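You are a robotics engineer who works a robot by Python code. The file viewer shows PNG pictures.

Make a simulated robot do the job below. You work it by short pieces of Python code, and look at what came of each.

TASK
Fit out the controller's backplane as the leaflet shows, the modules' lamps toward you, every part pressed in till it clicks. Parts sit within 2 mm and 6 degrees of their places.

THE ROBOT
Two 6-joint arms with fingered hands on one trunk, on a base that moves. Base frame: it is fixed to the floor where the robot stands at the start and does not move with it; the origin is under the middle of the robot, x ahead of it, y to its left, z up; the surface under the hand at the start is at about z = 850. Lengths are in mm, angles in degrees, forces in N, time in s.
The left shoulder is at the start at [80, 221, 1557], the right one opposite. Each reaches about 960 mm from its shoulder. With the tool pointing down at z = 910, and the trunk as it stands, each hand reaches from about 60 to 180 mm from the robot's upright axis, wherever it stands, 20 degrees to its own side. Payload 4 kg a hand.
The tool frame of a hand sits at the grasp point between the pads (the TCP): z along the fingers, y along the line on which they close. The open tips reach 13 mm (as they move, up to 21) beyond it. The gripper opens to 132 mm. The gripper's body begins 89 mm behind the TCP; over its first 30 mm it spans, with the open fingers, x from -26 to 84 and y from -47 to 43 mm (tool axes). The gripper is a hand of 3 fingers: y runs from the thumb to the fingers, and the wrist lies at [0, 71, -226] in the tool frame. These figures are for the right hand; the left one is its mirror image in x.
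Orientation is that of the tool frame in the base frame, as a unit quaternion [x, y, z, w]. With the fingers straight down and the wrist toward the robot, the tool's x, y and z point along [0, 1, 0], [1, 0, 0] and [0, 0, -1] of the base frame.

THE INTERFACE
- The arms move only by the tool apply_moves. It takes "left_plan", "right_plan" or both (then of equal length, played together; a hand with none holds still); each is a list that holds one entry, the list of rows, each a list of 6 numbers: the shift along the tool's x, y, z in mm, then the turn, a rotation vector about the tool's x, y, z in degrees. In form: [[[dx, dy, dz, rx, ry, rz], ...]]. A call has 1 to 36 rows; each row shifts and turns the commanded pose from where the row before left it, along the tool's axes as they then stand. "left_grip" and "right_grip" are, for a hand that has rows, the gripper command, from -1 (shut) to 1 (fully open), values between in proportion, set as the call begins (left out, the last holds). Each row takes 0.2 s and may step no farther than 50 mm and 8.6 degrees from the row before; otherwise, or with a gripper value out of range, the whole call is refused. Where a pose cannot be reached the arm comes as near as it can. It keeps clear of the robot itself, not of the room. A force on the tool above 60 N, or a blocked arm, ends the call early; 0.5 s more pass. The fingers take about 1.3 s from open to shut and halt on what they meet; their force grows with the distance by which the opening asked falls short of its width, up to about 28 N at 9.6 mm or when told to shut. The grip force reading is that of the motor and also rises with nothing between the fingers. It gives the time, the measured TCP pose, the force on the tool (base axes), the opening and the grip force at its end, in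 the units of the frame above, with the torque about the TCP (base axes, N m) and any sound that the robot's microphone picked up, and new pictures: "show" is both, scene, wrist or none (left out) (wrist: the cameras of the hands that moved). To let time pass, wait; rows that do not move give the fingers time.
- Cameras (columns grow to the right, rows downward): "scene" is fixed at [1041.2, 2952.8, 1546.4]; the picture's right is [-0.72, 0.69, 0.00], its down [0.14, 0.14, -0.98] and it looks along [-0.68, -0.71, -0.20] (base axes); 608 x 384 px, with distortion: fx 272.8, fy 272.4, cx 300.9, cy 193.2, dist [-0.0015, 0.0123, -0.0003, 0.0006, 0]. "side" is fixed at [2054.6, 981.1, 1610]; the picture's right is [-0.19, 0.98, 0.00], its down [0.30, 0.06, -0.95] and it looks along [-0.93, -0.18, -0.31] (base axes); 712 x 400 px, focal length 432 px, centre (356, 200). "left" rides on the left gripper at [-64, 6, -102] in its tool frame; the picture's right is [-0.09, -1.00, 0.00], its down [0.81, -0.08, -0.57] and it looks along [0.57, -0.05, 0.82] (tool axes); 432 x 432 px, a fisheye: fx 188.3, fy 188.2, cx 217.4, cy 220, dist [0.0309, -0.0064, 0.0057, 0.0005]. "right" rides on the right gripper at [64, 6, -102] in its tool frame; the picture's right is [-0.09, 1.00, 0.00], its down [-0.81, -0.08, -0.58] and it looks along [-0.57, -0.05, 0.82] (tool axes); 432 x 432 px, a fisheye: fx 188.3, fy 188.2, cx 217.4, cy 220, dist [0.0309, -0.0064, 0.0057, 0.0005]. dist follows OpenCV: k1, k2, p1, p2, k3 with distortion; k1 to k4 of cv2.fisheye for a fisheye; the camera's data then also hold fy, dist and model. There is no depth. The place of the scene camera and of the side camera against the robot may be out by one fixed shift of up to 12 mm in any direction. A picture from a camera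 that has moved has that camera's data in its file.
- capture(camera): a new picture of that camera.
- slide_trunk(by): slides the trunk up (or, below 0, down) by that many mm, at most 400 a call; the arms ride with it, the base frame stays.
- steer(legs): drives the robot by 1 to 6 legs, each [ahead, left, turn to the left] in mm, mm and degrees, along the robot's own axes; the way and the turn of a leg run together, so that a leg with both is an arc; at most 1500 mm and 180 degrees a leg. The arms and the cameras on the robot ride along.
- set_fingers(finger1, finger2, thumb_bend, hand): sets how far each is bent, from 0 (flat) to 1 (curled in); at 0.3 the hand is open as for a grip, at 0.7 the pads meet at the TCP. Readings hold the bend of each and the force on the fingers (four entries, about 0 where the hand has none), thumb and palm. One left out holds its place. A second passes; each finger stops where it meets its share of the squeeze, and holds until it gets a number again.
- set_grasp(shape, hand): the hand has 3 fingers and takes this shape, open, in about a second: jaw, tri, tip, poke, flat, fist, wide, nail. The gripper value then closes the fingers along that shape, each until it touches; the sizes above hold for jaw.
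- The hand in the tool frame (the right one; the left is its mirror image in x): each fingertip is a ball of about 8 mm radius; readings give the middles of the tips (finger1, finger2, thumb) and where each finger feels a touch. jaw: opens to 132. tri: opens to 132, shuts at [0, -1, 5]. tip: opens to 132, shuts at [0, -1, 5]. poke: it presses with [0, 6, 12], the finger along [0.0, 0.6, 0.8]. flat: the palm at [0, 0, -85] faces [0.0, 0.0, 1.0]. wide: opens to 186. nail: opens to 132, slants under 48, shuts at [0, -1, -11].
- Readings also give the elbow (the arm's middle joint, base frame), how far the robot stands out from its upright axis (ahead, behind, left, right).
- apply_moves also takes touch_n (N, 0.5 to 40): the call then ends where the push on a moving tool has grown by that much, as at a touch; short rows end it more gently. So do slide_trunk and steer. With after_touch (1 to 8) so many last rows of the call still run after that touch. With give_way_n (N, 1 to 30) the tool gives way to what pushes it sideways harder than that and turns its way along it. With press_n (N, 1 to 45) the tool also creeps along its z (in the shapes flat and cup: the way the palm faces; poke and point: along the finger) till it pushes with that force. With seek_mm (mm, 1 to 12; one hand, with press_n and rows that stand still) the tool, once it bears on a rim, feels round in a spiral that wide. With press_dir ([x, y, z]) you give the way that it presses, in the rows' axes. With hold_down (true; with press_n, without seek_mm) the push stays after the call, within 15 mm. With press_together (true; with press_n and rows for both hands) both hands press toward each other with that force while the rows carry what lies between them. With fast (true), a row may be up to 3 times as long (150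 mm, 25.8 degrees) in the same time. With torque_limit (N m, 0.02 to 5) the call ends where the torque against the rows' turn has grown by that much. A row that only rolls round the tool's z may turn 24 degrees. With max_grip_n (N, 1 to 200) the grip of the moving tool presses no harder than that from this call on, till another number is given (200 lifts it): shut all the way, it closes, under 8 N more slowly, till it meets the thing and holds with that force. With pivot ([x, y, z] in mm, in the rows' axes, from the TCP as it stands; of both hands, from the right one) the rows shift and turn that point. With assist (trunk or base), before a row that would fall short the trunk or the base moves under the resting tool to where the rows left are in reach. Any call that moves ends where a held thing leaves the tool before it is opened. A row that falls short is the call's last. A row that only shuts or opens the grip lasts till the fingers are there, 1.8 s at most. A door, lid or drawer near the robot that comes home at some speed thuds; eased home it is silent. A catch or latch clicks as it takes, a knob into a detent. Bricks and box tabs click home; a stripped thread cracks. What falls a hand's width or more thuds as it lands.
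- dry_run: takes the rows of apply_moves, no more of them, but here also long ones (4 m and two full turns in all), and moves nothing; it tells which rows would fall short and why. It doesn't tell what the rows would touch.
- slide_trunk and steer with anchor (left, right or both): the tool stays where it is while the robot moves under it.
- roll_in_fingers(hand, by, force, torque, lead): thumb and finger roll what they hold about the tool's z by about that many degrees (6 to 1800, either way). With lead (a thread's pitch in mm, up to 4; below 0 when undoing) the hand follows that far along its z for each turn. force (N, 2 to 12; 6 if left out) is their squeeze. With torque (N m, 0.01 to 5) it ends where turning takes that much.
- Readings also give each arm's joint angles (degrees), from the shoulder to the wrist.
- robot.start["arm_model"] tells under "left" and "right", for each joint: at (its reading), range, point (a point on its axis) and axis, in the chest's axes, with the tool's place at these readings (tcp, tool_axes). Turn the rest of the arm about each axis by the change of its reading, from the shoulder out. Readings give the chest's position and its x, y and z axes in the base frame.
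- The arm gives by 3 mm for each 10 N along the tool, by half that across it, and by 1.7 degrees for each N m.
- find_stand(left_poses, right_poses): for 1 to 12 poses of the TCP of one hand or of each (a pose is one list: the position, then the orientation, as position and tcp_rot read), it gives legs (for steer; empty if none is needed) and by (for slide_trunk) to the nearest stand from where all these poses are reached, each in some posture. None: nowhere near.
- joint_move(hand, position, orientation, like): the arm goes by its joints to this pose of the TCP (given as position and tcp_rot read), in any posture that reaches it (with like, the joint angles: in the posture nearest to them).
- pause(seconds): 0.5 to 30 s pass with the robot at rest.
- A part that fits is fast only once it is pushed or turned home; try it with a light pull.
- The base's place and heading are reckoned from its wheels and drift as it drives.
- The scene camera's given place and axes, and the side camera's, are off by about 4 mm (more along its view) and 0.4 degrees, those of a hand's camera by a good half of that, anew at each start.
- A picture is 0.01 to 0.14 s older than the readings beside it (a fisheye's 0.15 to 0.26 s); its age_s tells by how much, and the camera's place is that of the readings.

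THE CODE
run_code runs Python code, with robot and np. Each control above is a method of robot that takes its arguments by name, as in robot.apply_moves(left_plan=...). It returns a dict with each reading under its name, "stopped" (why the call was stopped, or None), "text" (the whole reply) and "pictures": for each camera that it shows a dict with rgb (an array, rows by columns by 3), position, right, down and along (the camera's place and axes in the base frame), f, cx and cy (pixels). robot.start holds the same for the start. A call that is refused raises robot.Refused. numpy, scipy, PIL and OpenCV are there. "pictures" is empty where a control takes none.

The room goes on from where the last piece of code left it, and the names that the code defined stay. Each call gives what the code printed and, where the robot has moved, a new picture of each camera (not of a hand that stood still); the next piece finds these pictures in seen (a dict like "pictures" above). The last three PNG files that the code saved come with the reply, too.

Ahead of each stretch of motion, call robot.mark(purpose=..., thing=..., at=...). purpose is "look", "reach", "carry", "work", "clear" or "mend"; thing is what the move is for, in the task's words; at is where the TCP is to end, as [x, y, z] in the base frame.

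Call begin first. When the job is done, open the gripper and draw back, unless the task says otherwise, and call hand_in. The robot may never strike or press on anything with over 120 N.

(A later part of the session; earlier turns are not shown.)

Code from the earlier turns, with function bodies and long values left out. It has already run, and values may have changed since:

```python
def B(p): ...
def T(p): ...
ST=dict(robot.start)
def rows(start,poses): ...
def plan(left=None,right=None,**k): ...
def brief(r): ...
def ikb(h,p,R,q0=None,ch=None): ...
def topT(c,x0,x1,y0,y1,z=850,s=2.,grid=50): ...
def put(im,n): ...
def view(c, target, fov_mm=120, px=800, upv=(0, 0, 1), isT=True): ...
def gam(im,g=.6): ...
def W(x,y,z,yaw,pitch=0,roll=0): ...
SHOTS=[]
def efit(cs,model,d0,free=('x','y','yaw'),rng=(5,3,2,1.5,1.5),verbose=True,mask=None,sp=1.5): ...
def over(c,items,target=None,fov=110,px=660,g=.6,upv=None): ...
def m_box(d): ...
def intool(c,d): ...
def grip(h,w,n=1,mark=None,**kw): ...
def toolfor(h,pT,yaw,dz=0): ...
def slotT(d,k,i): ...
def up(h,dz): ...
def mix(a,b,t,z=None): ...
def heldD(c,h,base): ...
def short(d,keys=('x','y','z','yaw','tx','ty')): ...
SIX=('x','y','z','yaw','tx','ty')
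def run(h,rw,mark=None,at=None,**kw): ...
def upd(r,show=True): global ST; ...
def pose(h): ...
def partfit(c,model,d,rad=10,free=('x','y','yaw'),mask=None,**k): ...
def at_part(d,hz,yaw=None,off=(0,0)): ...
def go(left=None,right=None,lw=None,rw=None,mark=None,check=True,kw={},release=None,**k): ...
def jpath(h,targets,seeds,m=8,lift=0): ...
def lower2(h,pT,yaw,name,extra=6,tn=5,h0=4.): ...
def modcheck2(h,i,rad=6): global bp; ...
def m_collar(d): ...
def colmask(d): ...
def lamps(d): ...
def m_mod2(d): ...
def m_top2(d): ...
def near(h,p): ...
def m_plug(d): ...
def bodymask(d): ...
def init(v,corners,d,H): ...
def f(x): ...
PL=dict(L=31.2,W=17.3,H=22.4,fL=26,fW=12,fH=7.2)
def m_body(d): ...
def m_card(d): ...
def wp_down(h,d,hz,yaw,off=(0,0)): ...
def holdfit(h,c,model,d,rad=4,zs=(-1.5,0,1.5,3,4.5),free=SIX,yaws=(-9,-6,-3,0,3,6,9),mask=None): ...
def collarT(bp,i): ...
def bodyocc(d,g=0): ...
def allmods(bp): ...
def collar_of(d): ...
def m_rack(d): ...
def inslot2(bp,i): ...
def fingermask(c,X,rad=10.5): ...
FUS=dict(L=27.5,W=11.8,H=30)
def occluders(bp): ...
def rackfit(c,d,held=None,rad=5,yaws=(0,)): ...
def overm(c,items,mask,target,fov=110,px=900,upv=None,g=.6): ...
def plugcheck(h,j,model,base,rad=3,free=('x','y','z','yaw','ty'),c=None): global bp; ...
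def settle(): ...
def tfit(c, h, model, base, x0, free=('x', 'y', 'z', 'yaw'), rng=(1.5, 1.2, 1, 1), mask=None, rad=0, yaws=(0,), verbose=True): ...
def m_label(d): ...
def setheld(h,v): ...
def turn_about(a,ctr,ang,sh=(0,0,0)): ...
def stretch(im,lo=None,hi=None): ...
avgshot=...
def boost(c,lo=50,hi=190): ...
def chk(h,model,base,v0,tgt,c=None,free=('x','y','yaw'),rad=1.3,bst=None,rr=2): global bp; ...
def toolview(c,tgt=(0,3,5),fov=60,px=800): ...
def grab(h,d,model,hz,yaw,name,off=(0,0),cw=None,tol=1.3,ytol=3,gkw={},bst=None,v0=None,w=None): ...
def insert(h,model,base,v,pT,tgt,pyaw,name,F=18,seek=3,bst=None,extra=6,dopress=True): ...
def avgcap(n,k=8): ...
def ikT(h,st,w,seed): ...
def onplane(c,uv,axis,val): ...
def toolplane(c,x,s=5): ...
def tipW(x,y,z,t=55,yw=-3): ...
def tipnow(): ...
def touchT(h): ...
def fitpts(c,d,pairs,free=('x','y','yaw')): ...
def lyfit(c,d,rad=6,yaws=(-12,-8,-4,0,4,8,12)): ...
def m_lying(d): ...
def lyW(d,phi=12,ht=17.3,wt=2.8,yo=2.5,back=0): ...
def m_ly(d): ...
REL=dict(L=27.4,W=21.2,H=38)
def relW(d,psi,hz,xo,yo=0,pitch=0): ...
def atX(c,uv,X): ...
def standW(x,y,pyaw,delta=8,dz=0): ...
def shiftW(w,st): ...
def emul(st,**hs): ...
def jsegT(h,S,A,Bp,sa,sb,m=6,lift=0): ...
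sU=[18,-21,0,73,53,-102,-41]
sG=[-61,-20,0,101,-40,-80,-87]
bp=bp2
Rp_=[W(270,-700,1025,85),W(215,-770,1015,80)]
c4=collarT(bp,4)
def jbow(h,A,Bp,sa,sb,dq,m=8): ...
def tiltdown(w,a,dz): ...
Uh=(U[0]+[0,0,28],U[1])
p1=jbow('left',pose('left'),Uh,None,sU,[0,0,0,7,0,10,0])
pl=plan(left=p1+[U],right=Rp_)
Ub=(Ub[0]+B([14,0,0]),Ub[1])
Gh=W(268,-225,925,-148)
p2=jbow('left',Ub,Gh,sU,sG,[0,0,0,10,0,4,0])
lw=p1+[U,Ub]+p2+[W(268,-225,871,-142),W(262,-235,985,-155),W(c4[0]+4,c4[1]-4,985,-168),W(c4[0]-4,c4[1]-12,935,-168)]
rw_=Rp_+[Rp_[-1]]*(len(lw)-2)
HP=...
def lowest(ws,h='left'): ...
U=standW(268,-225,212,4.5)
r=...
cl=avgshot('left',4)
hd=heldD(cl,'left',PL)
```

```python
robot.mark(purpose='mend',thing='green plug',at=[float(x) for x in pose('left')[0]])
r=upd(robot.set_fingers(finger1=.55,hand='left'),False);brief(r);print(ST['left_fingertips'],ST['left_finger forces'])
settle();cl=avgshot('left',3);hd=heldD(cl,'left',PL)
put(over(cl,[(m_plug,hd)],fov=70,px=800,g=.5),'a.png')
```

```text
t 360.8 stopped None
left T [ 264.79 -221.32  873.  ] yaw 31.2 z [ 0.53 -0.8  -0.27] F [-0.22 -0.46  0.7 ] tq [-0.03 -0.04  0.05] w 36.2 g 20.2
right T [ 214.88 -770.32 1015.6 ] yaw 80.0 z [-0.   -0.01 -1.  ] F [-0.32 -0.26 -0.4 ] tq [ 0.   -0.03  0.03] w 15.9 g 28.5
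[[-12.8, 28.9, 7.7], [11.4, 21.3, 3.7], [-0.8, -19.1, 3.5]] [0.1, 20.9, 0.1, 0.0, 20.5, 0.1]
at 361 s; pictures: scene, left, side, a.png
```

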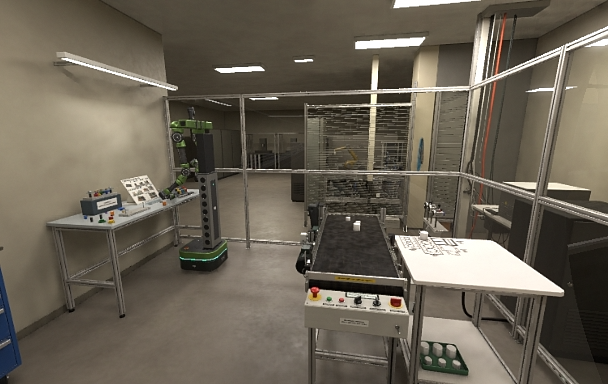

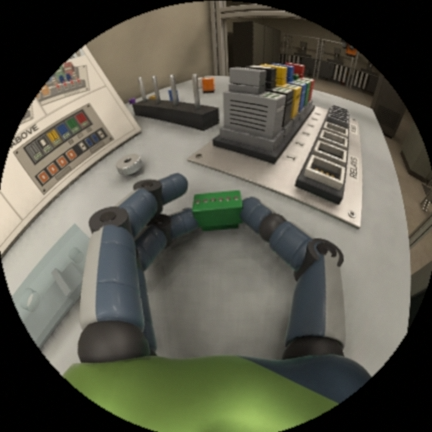

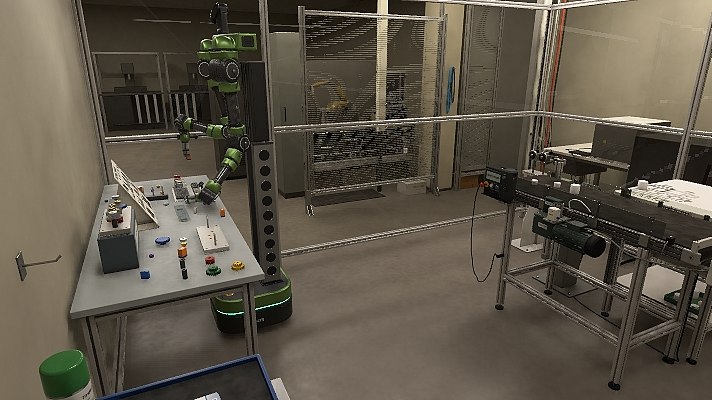

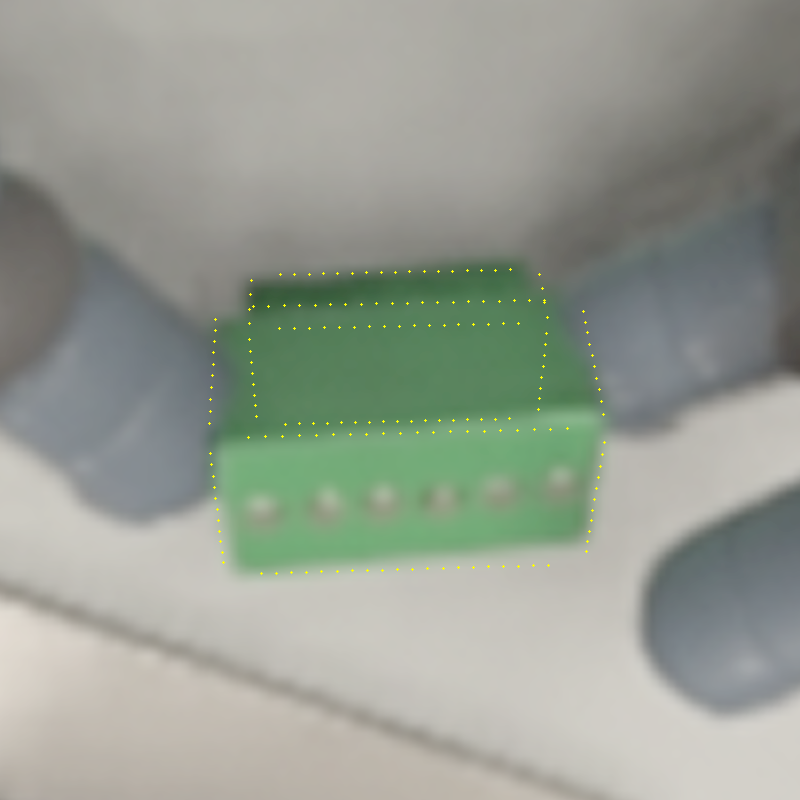

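```python
e=efit(cl,m_body,dict(hd,z=hd['z']-2,ty=-3),SIX,rng=(2.5,1.8,1.3,1,1),sp=1)
if abs(e['tx'])<12 and abs(e['ty'])<10 and e['z']<855:
    r=grip('left',50,mark=('mend','green plug'))
    settle();cl=avgshot('left',3)
    Gu=partfit(cl,m_body,dict(PL,x=e['x'],y=e['y'],z=850,yaw=e['yaw']),5,yaws=(-6,-3,0,3,6))
    put(over(cl,[(m_body,Gu)],fov=70,px=800,g=.5),'a.png')
else: put(over(cl,[(m_body,e)],fov=70,px=800,g=.5),'a.png')
```

```text
{'L': 31.2, 'W': 17.3, 'H': 22.4, 'fL': 26.0, 'fW': 12.0, 'fH': 7.2, 'x': 268.54, 'y': -226.59, 'z': 852.29, 'yaw': -146.28, 'ty': -3.99, 'tx': -4.52} n 127 med 0.16
t 363.0 stopped None
left T [ 264.05 -222.14  872.  ] yaw 31.3 z [ 0.53 -0.8  -0.27] F [0.8 0.9 0.3] tq [0.04 0.01 0.05] w 49.9 g 0.0
right T [ 214.88 -770.32 1015.6 ] yaw 80.0 z [-0.   -0.01 -1.  ] F [ 0.2 -0.4  0.6] tq [-0.01 -0.    0.02] w 15.9 g 27.9
[[-11.3, 32.7, 4.8], [11.5, 32.8, 4.4], [-0.4, -33.8, 4.5]] [0.0, 0.0, 0.0, 0.0, 0.0, 0.0] None
fit {'x': 269.42, 'y': -226.43, 'z': 850.0, 'yaw': -145.41}
at 363 s; pictures: scene, left, side, a.png
```

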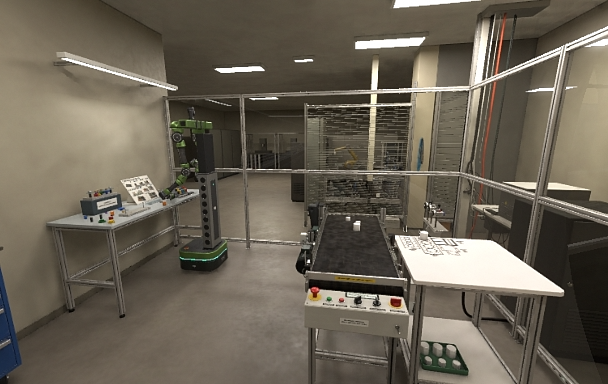

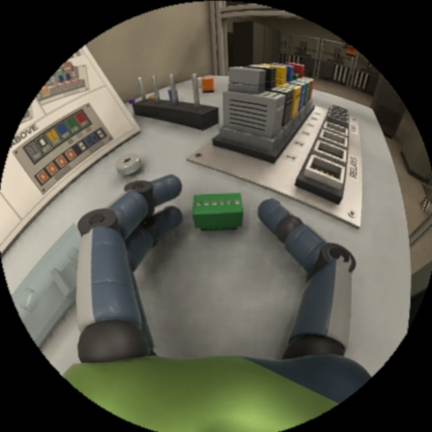

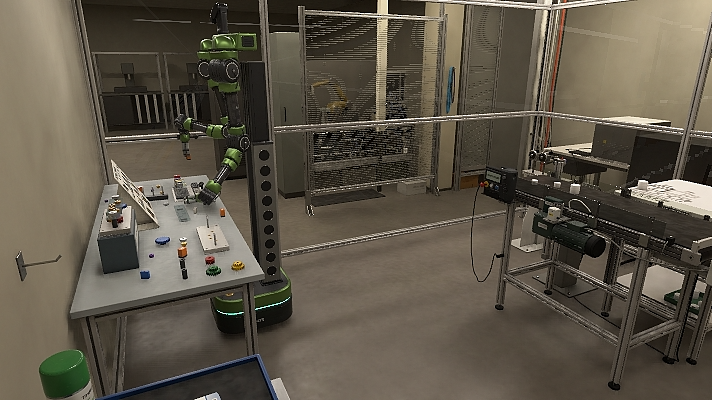

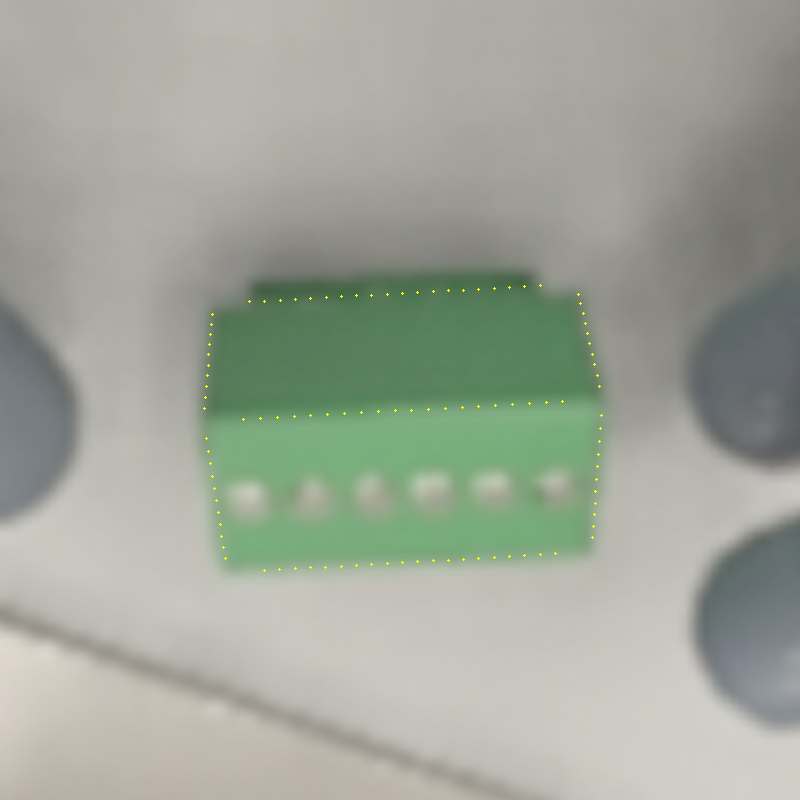

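```python
a=pose('left');U1=tiltdown(a,4,26);Ub=tiltdown(a,10,46);Ub=(Ub[0]+B([14,0,0]),Ub[1])
tg=at_part(Gu,21.5,Gu['yaw']+3,(-1.5,2.));Gh=(tg[0]+[0,0,38],tg[1])
p2=jbow('left',Ub,Gh,sU,sG,[0,0,0,11,0,4,0])
r=go(left=[U1,Ub]+p2,mark=('reach','green plug'),step=15,astep=7.5)
if r:
    settle();cl=avgshot('left',3)
    Gu=partfit(cl,m_body,Gu,5,yaws=(-3,0,3));print(intool(cl,Gu)[0])
    put(over(cl,[(m_body,Gu)],fov=90,px=700,g=.5),'a.png')
```

```text
q [  26.  -20.    0.   87.   51. -110.  -27.] [-43. -21.   0. 107. -40. -81. -95.] 0.0 0.0
[[286, -227, 918], [294, -233, 923], [299, -240, 929], [297, -247, 931], [291, -249, 927], [281, -246, 919], [274, -237, 912], [272, -226, 909]]
t 369.6 stopped None
left T [ 272.78 -226.67  909.2 ] yaw -142.2 z [-0.    0.01 -1.  ] F [-1.02 -0.36 -0.2 ] tq [0.01 0.02 0.02] w 49.6 g 0.0
right T [ 214.9  -770.46 1015.6 ] yaw 80.0 z [-0.   -0.01 -1.  ] F [ 0.88 -0.66  0.2 ] tq [ 0.06 -0.02  0.01] w 15.4 g 27.5
fit {'x': 270.27, 'y': -226.46, 'z': 850.0, 'yaw': -146.21}
[-0.54  1.48 59.75]
at 370 s; pictures: scene, left, side, a.png
```

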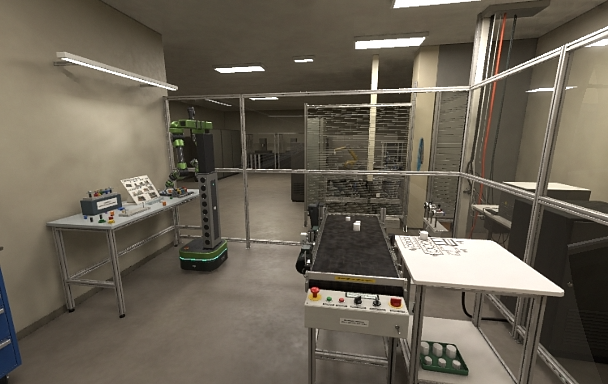

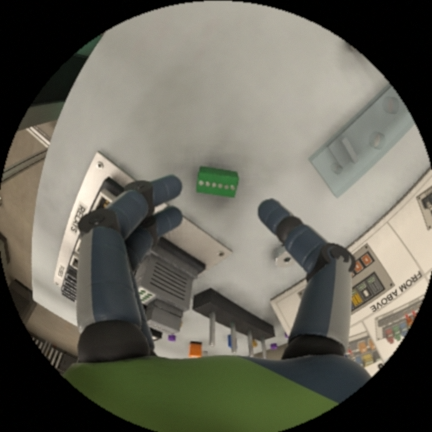

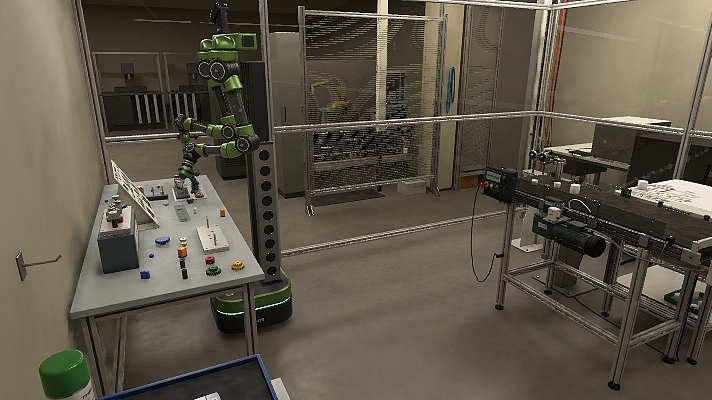

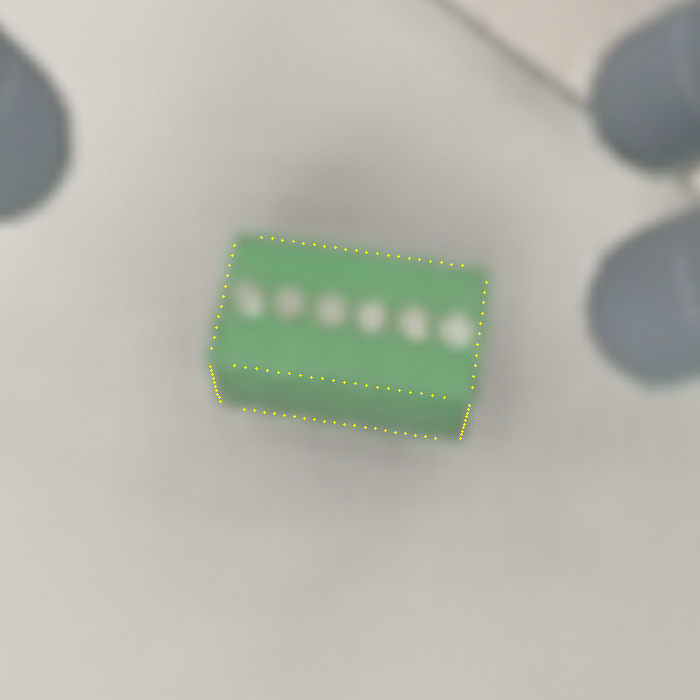

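```python
def closewait(h,cw=None,fmin=14,**gkw):
    r=grip(h,cw,**gkw)
    for _ in range(4):
        r=upd(robot.pause(seconds=.6),False)
        if ST[h+'_finger forces'][4]>fmin: break
    print(ST[h+'_fingertips'],ST[h+'_finger forces'],ST.get(h+'_touch'))
def grab(h,d,model,hz,yaw,name,off=(0,0),cw=None,tol=1.3,ytol=3,gkw={},bst=None,v0=None,w=None,fmin=14):
    tg=at_part(d,hz,yaw,off);a=pose(h)
    wps=[tg] if np.linalg.norm((a[0]-tg[0])[:2])<3.5 else [mix(a,tg,1,a[0][2]-.4*(a[0][2]-tg[0][2])),tg]
    r=go(**{h:wps,h[0]+'w':w},mark=('reach',name),step=10,kw=dict(touch_n=5))
    if not r or r['stopped']: return None,None,d
    settle();c=avgshot(h);d=partfit(boost(c,*bst) if bst else c,model,d,3,('x','y','yaw'),yaws=(0,),st=1);o=intool(c,d)[0];print('before closing',o)
    if np.abs(o[:2]-off).max()>7:
        put(over(c,[(model,d)],fov=120),'a.png');return None,None,d
    if abs(o[0]-off[0])>tol or abs(o[1]-off[1])>ytol:
        run(h,[[float(o[0]-off[0]),float(o[1]-off[1]),0,0,0,0]],mark=('reach',name))
    closewait(h,cw,fmin,**gkw);c=avgshot(h)
    v0=list(v0 or [off[0],off[1]+1,None,-90,0,0])
    if v0[2] is None: v0[2]=o[2]-2
    v,hh,cu,dd=tfit(boost(c,*bst) if bst else c,h,model,d,v0,free=('x','y','yaw'),rad=3.6,yaws=(-9,-6,-3,0,3,6,9));setheld(h,v)
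    put(over(c,[(model,heldD(c,h,d))],fov=80),'a.png')
    return c,v,d
c,v,Gu=grab('left',Gu,m_body,21.5,Gu['yaw']+2,'green plug',off=(-1.3,2.5),v0=[-2.5,4,None,-99,0,0])
```

```text
t 372.1 stopped None
left T [ 272.94 -226.79  870.  ] yaw -143.9 z [ 0.  0. -1.] F [ 0.18 -0.26 -0.3 ] tq [-0.    0.01  0.  ] w 49.6 g 0.0
right T [ 214.9  -770.46 1015.6 ] yaw 80.0 z [-0.   -0.01 -1.  ] F [-0.6  0.7 -0.1] tq [-0.01  0.02  0.01] w 15.5 g 28.4
fit {'x': 269.39, 'y': -225.91, 'z': 850.0, 'yaw': -145.54}
before closing [-2.65  2.15 20.82]
t 373.2 stopped None
left T [ 272.65 -224.33  870.9 ] yaw -143.9 z [ 0.  0. -1.] F [ 0.44 -0.08  0.  ] tq [0.01 0.   0.01] w 49.6 g 0.1
right T [ 214.82 -770.4  1015.5 ] yaw 80.0 z [-0.   -0.01 -1.  ] F [ 0.42 -0.44  0.2 ] tq [-0.03  0.02  0.01] w 15.5 g 28.2
t 374.6 stopped None
left T [ 272.57 -224.27  870.9 ] yaw -143.9 z [ 0.  0. -1.] F [ 0.04 -0.28  0.2 ] tq [-0.01  0.01 -0.02] w 24.9 g 20.7
right T [ 214.82 -770.4  1015.6 ] yaw 80.0 z [-0.   -0.01 -1.  ] F [ 0.4 -0.3 -0.6] tq [ 0.03  0.02 -0.01] w 15.5 g 27.7
[[-11.9, 23.0, 5.9], [12.2, 12.9, 3.8], [0.1, -19.1, 1.2]] [13.0, 3.8, 0.0, 0.1, 16.1, 0.0] [[-10.0, 17.7, 5.5], [6.0, 12.2, 2.8], [-0.9, -13.3, 2.9]]
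[[-11.9, 23.0, 5.9], [12.2, 12.9, 3.8], [0.1, -19.1, 1.2]] [16.4, 4.1, 0.1, 0.0, 19.6, 0.0] [[-11.3, 18.5, 5.9], [6.1, 11.4, 3.9], [-1.4, -12.5, 3.5]]
in tool [  -1.57    3.38   18.82 -104.16    0.      0.  ] {}
at 375 s; pictures: scene, left, side, a.png
```

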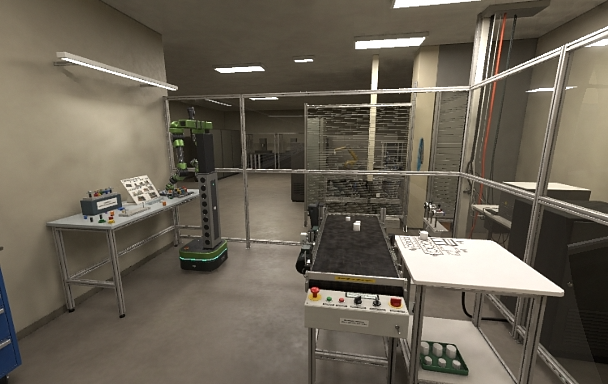

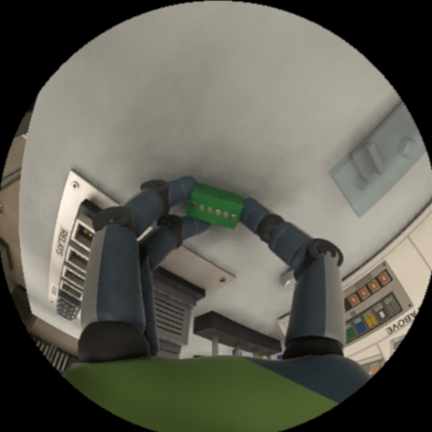

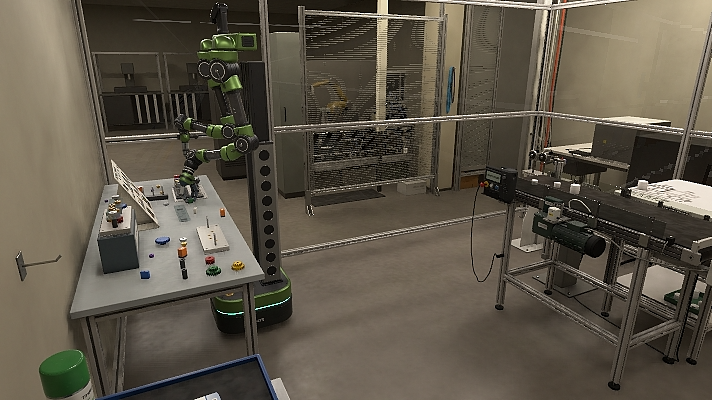

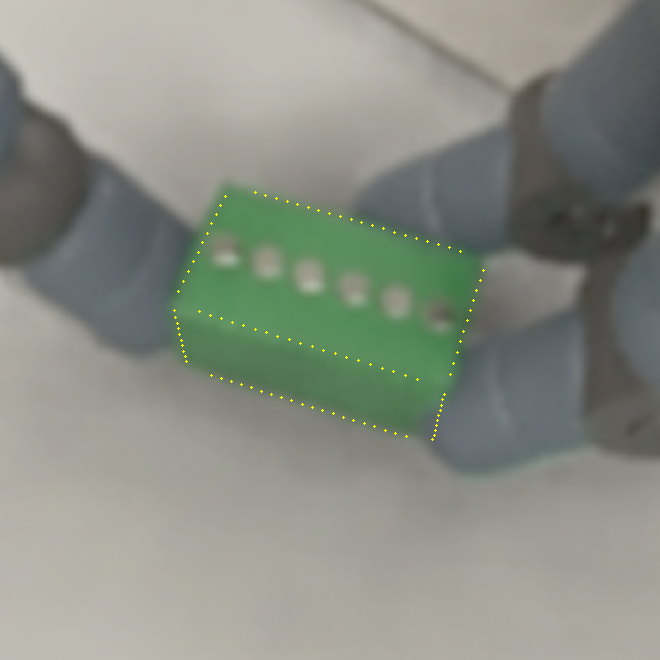

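```python
pT=collarT(bp,4);tg=toolfor('left',pT,bp['yaw']-180,12)
Lw=[up('left',60),W(278,-250,975,-148),W(295,-380,992,-158),(tg[0]+[0,0,32],tg[1]),tg]
r=go(left=Lw,mark=('carry','green plug'),step=30)
if r:
    settle();settle();print(ST['left_fingertips'],ST['left_finger forces'],ST['left_touch'])
    c,v,pT=chk('left',m_body,PL,v,lambda b:collarT(b,4),rr=4,rad=2.5)
```

```text
t 379.5 stopped None
left T [ 308.41 -502.22  954.8 ] yaw -167.0 z [ 0. -0. -1.] F [ 0.48 -0.36  0.  ] tq [ 0.02 -0.    0.01] w 24.1 g 27.7
right T [ 215.   -770.66 1014.8 ] yaw 80.0 z [-0.   -0.01 -1.  ] F [-0.14  0.48 -0.5 ] tq [-0.02 -0.02 -0.01] w 15.3 g 28.3
[[-12.0, 22.2, 5.6], [11.8, 11.1, 4.5], [0.0, -17.6, 2.7]] [22.0, 5.1, 0.0, 0.0, 24.1, 0.1] [[-11.1, 18.2, 5.1], [5.2, 9.9, 3.5], [-0.9, -13.3, 2.6]]
in tool [  -1.8     3.46   18.82 -103.9     0.      0.  ] {}
rack {'x': 297.8, 'y': -441.2, 'z': 875.21, 'yaw': -0.73}
to go [  1.83  -0.3  -12.93] dyaw 0.11562358827487174
at 380 s; pictures: scene, left, side, a.png
```

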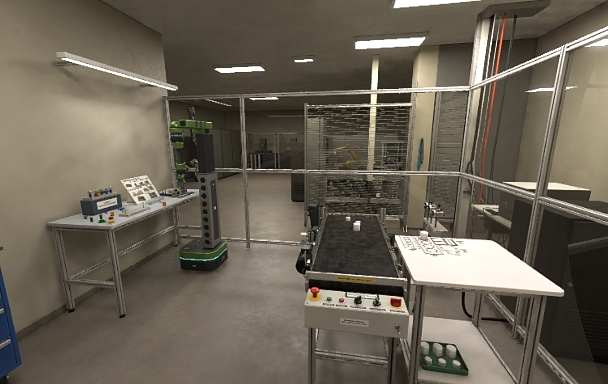

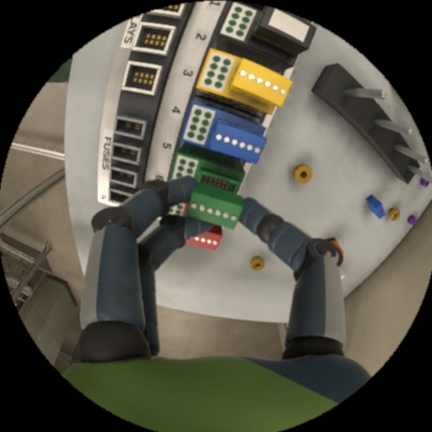

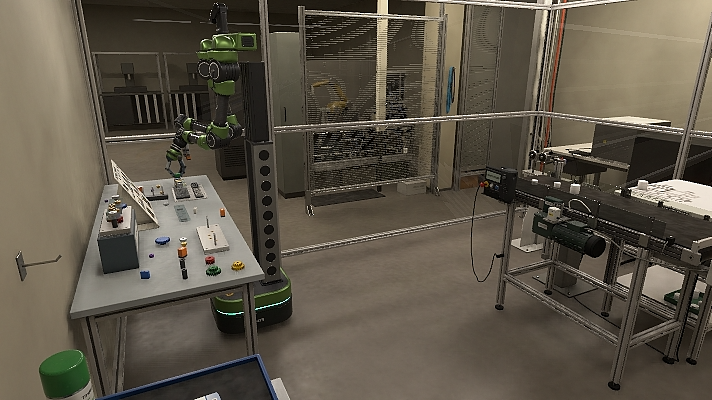

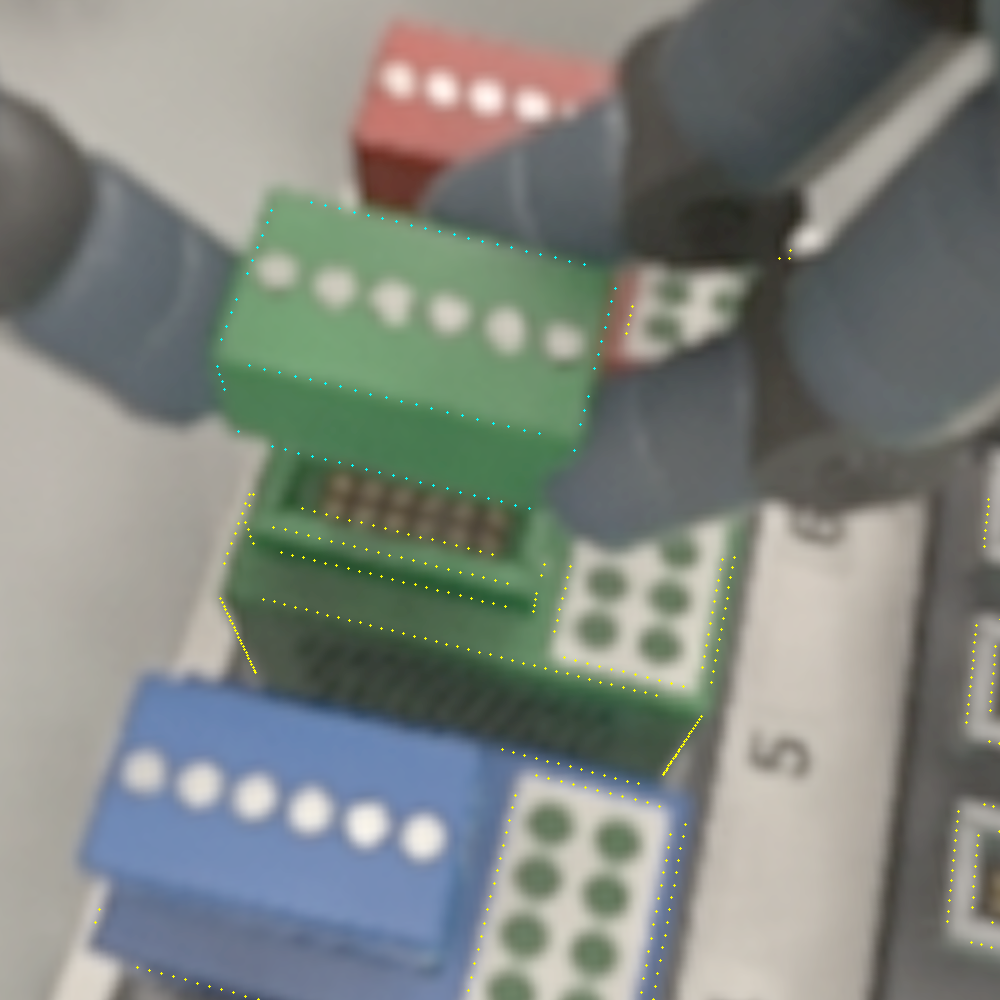

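```python
c,v,pT,r=insert('left',m_body,PL,v,pT,lambda b:collarT(b,4),-180,'green plug')
```

```text
t 382.4 stopped stopped in row 7 (left hand): the force on the tool changed by as much as was asked; the commanded pose now lies on the row's line, as far along as the tool got
left T [ 309.57 -502.34  942.3 ] yaw -167.0 z [ 0. -0. -1.] F [0.02 0.86 0.  ] tq [ 0.02 -0.02 -0.04] w 25.0 g 28.2
right T [ 215.   -770.66 1014.7 ] yaw 80.0 z [-0.   -0.01 -1.  ] F [0.44 1.42 0.3 ] tq [ 0.01  0.   -0.03] w 15.3 g 28.2
  >> stopped in row 7 (left hand): the force on the tool changed by as much as was asked; the commanded pose now lies on the row's line, as far along as the tool got
went down 13.0 of gap 12.9
in tool [  -1.44    3.34   18.82 -102.94    0.      0.  ] {}
rack {'x': 297.31, 'y': -440.35, 'z': 874.94, 'yaw': -0.78}
to go [ 0.57  0.46 -0.04] dyaw -0.8272635327606395
t 389.1 stopped stopped in row 6 (left hand): it sank and bears again, or is held from two sides; the commanded pose is now the measured one
left T [ 309.83 -502.16  933.7 ] yaw -167.1 z [-0.02  0.01 -1.  ] F [-0.56  2.42  4.8 ] tq [ 0.04  0.14 -0.04] w 24.9 g 27.8
right T [ 214.88 -770.32 1014.9 ] yaw 80.0 z [-0.   -0.01 -1.  ] F [ 1.54 -0.78  0.1 ] tq [-0.03 -0.03 -0.04] w 15.3 g 27.6
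  >> the left tool went since the first touch: [0.5, -0.7, -6.2]
  >> heard: snap
  >> stopped in row 6 (left hand): it sank and bears again, or is held from two sides; the commanded pose is now the measured one
sank 8.4 [-0.04, 0.61, 6.65]
[[-11.6, 23.5, 4.8], [12.2, 8.6, 2.3], [-0.2, -16.7, 2.1]] [19.4, 7.1, 0.0, 0.0, 22.6, 0.0] [[-10.3, 18.6, 5.6], [5.5, 7.6, 2.9], [-1.1, -10.9, 1.8]]
in tool [  -1.4     3.21   18.82 -102.48    0.      0.  ] {}
rack {'x': 297.18, 'y': -440.66, 'z': 874.53, 'yaw': -0.76}
to go [0.01 0.15 8.57] dyaw -1.1339482597135202
at 389 s; pictures: scene, left, side, a.png
```

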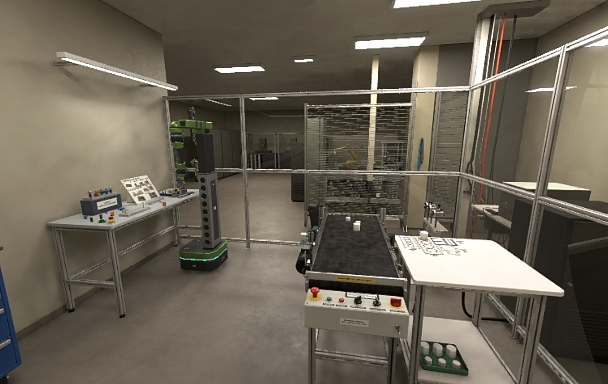

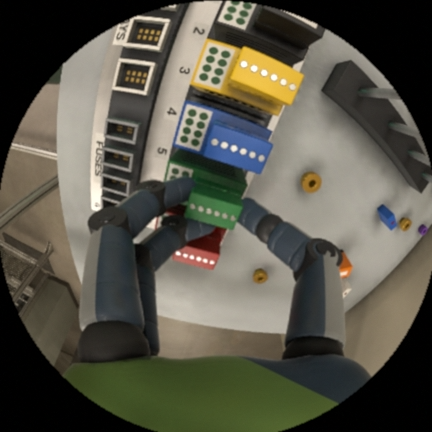

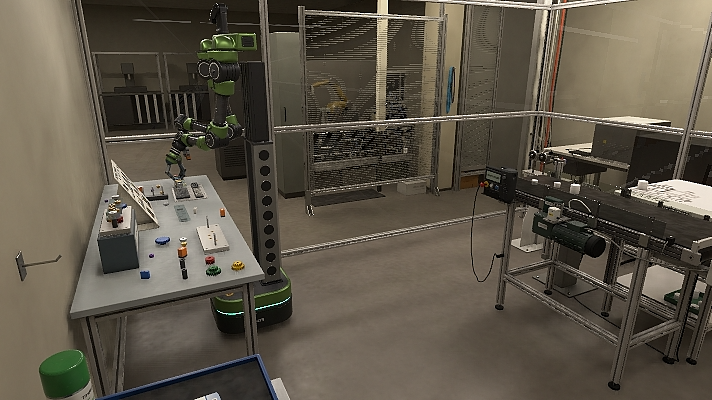

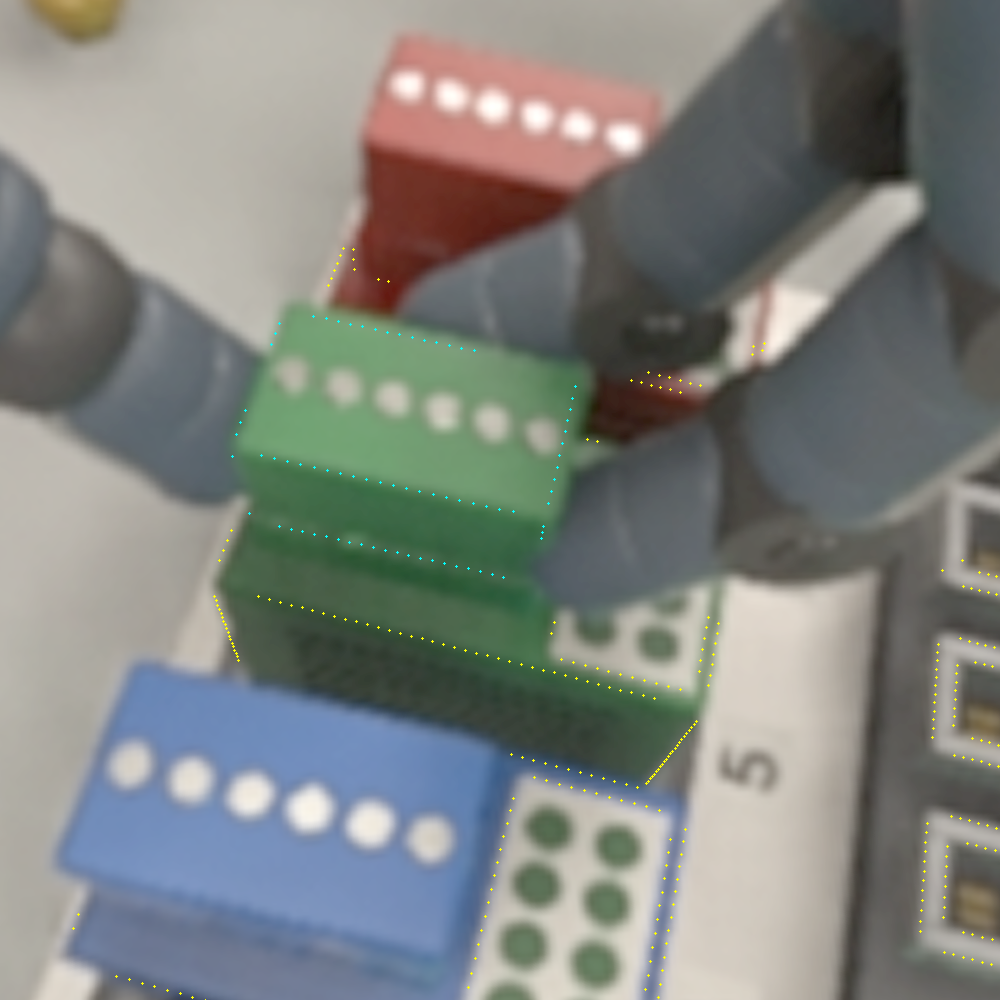

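```python
PLUGS=[0,1,2,3,4,5]
cA=[s for s in SHOTS[-30:] if abs(T(s['tool'][0])[1]+122)<4 and abs(s['tool'][0][2]-1011)<3][0]
R2=partfit(cA,m_box,dict(REL,x=148,y=72,z=850,yaw=85),10,yaws=(-4,0,4))
cB_=[s for s in SHOTS[-30:] if abs(T(s['tool'][0])[1]+601)<4 and abs(s['tool'][0][2]-1034)<3][0]
c5=[s for s in SHOTS if abs(T(s['tool'][0])[1]+548)<3 and abs(s['tool'][0][2]-953)<3 and s['tool'][1][2,2]<0][-1]
put(np.hstack([gam(topT(c5,400,700,-720,-400,z=865,s=2.4)),gam(topT(cB_,400,700,-720,-400,z=865,s=2.4))]),'a.png')
s3=slotT(bp,'r',3);tR=toolfor('right',s3,bp['yaw'],14);print(T(tR[0]),T(tR[1][:,2]))
tL=at_part(R2,33,R2['yaw']-180,(0,0));hL=(tL[0]+[0,0,40],tL[1])
Lw=[up('left',34),W(290,-330,990,-150),W(220,-80,975,-115),hL]
Rw=[pose('right'),W(270,-650,1005,105),W(250,-520,985,135),(tR[0]+[0,0,30],tR[1]),tR]
pl=plan(left=Lw+[tL],right=Rw);print(len(pl['left_plan'][0]),robot.dry_run(**pl)['text'].split('\n')[0])
```

```text
fit {'x': 147.17, 'y': 72.29, 'z': 850.0, 'yaw': 85.83}
[ 214.82 -429.63  917.69] [-0.08 -0.   -1.  ]
19 left hand would fall short: row 15, 16, 17, 18 (row 15: the arm would meet the robot's body; short by 4.0 mm and 0.0 degrees; no clear posture reaches the last pose from here; it does with the base 100.0 mm ahead and 0.0 to the left; it does with the tool turned by [-13.0, -8.0, 0.0] degrees about the base axes; with assist the robot looks for a place from which the rows are in reach)
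at 389 s; pictures: scene, side, a.png
```

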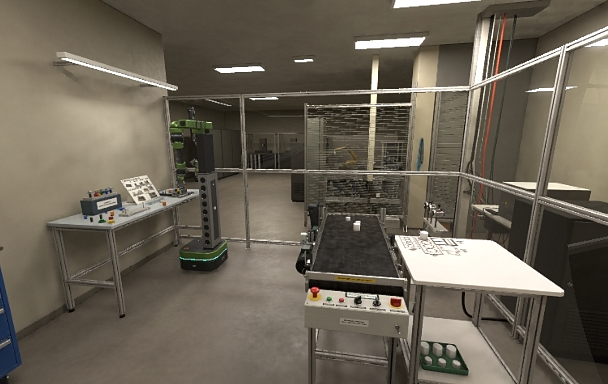

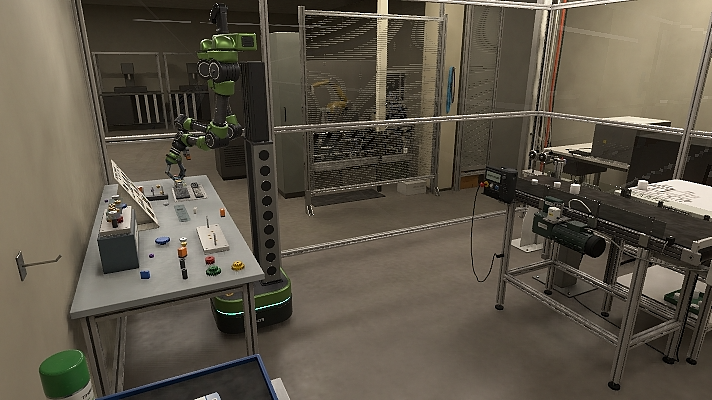

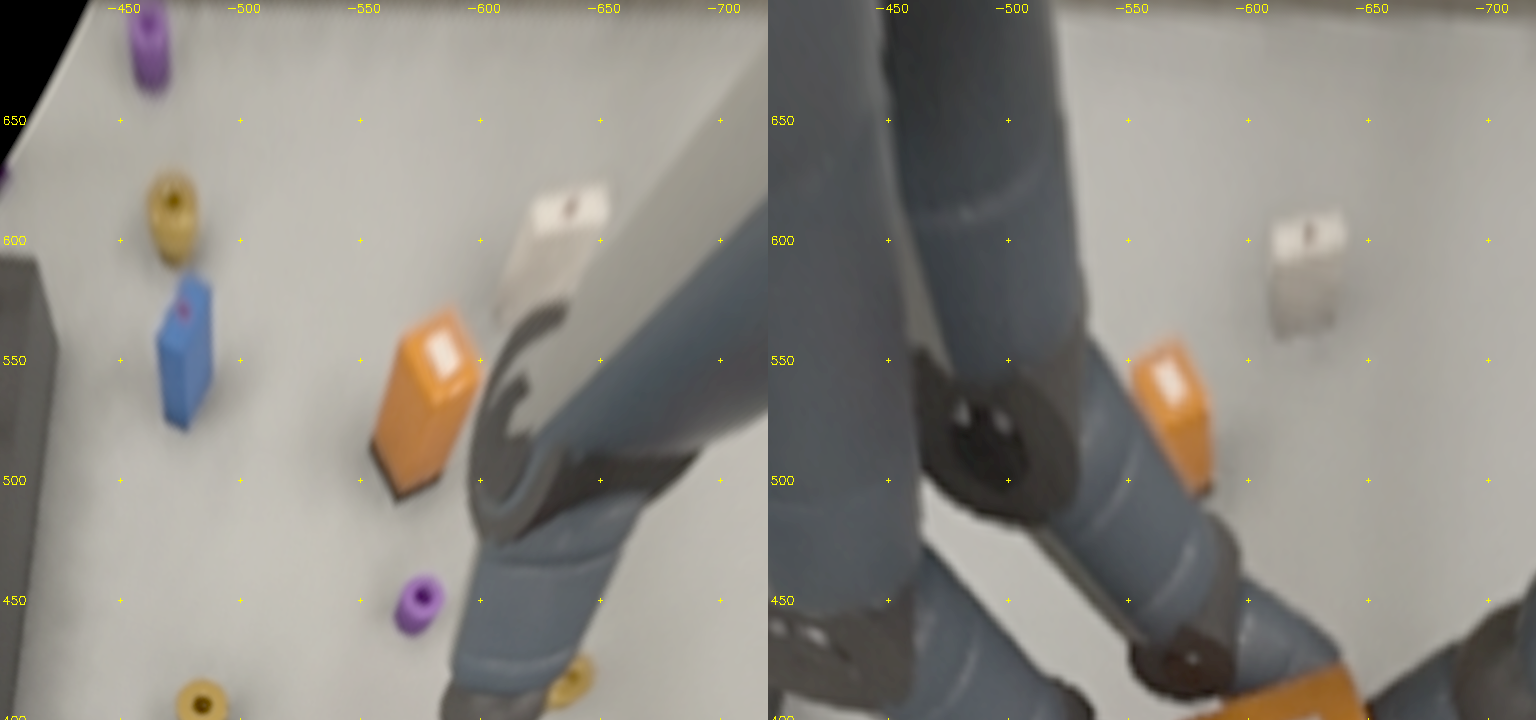

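```python
tL=at_part(R2,33,R2['yaw']-90,(0,0));hL=(tL[0]+[0,0,36],tL[1])
Lw=[up('left',34),W(290,-330,990,-150),W(235,-90,975,-85),W(165,50,945,-25),hL]
pl=plan(left=Lw+[tL],right=Rw);print(len(pl['left_plan'][0]),robot.dry_run(**pl)['text'].split('\n')[0])
print(ikb('left',*tL)[0].round())
for i in (0,1):
    s=slotT(bp,'r',i)
    for z in (945,920,893): print(i,z,ikb('left',*W(s[0],s[1],z,-91),[-50,-10,0,100,-20,-105,-50]))
R1=partfit(c5,m_box,dict(REL,x=524,y=-574,z=850,yaw=22),10,yaws=(-10,-5,0,5,10))
FB1=partfit(c5,m_box,dict(FUS,x=549,y=-478,z=850,yaw=-15),10,yaws=(-10,-5,0,5,10))
FW2=partfit(cB_,m_box,dict(FUS,x=583,y=-623,z=850,yaw=100),10,yaws=(-10,-5,0,5,10))
put(np.hstack([over(c5,[(m_box,R1)],fov=80,px=500,upv=(0,0,1)),over(c5,[(m_box,FB1)],fov=80,px=500,upv=(0,0,1)),over(cB_,[(m_box,FW2)],fov=80,px=500,upv=(0,0,1))]),'a.png')
```

```text
27 left hand would fall short: row 21, 22, 23, 24, 25, 26 (row 21: the arm would meet the robot's body; short by 20.0 mm and 7.0 degrees; another posture of the arm reaches the last pose; with assist the robot looks for a place from which the rows are in reach)
[  45.  -19.    0.  101.  -31. -109.  -52.]
0 945 (array([ -55.63,  -12.96,    0.  ,  103.69,  -24.48, -116.  ,  -43.14]), 44.86566045160075)
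0 920 (array([ -56.75,  -11.04,    0.  ,   98.89,  -23.76, -116.  ,  -40.72]), 29.96311526554235)
0 893 (array([ -57.94,   -8.94,    0.  ,   93.7 ,  -22.98, -116.  ,  -38.16]), 13.15183771434942)
1 945 (array([ -59.37,   -7.96,    0.  ,   98.13,  -22.29, -116.  ,  -38.96]), 52.95826903584658)
1 920 (array([ -60.29,   -5.99,    0.  ,   93.25,  -21.6 , -116.  ,  -36.79]), 37.0316497224733)
1 893 (array([ -61.27,   -3.86,    0.  ,   88.03,  -20.87, -116.  ,  -34.48]), 19.034915884194145)
fit {'x': 521.54, 'y': -573.59, 'z': 850.0, 'yaw': 26.72}
fit {'x': 552.72, 'y': -477.34, 'z': 850.0, 'yaw': -23.39}
fit {'x': 582.53, 'y': -623.35, 'z': 850.0, 'yaw': 92.64}
at 389 s; pictures: scene, side, a.png
```

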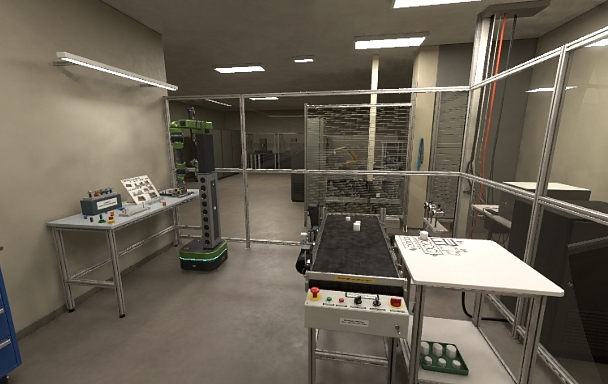

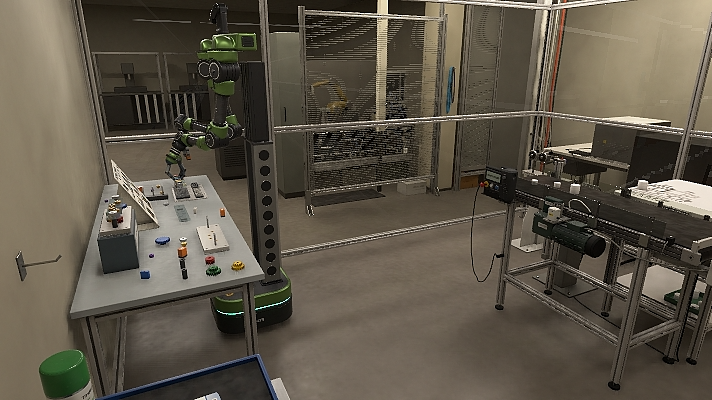

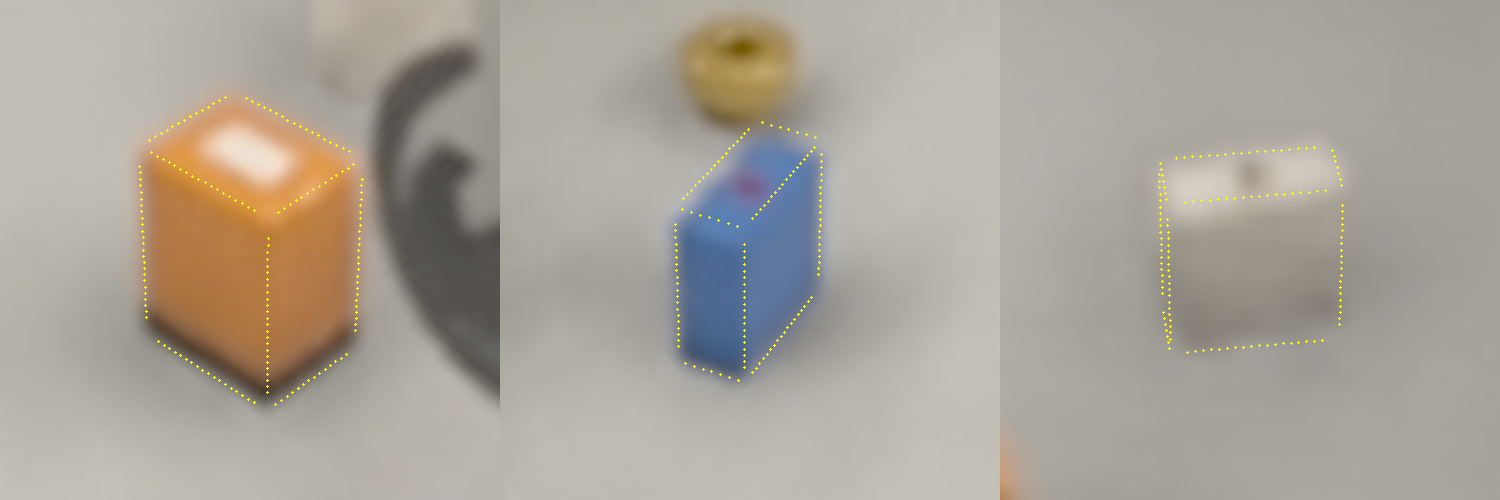

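```python
tL=at_part(R2,33,R2['yaw']-180,(0,0))
for st in [(-80,-190),(-100,-170),(-130,-170),(-60,-130)]:
    s=slotT(bp,'r',1)
    ws=[W(st[0]+300,st[1]+200,1000,-110),(tL[0]+[0,0,100],tL[1]),tL,(tL[0]+[0,0,70],tL[1]),W(200,-200,960,-150),W(s[0],s[1],940,-181),W(s[0],s[1],893,-181)]
    print(st,emul(st,left=ws),ikT('left',(st[0],st[1],1557),tL,sG)[0].round())
for z in (883,905,930): print(z,ikb('right',*W(R1['x'],R1['y'],z,27),[0,20,0,60,-20,-105,-40]))
```

```text
(-80, -190) every row is in reach [-11. -33.   0. 110. -40. -84. -76.]
(-100, -170) every row is in reach [-16. -30.   0. 108. -39. -89. -73.]
(-130, -170) every row is in reach [-14. -26.   0. 106. -39. -89. -76.]
(-60, -130) every row is in reach [-35. -33.   0. 110. -34. -99. -58.]
883 (array([  -0.76,   32.34,    0.  ,   37.58,  -17.14, -106.38,  -25.44]), 1.661213794390815e-13)
905 (array([  -0.76,   29.68,    0.  ,   46.15,  -17.76, -112.01,  -27.32]), 1.3034681602018982e-09)
930 (array([  -0.69,   28.58,    0.  ,   51.64,  -18.44, -116.  ,  -29.01]), 5.2856106927000175)
at 389 s; pictures: scene, side
```

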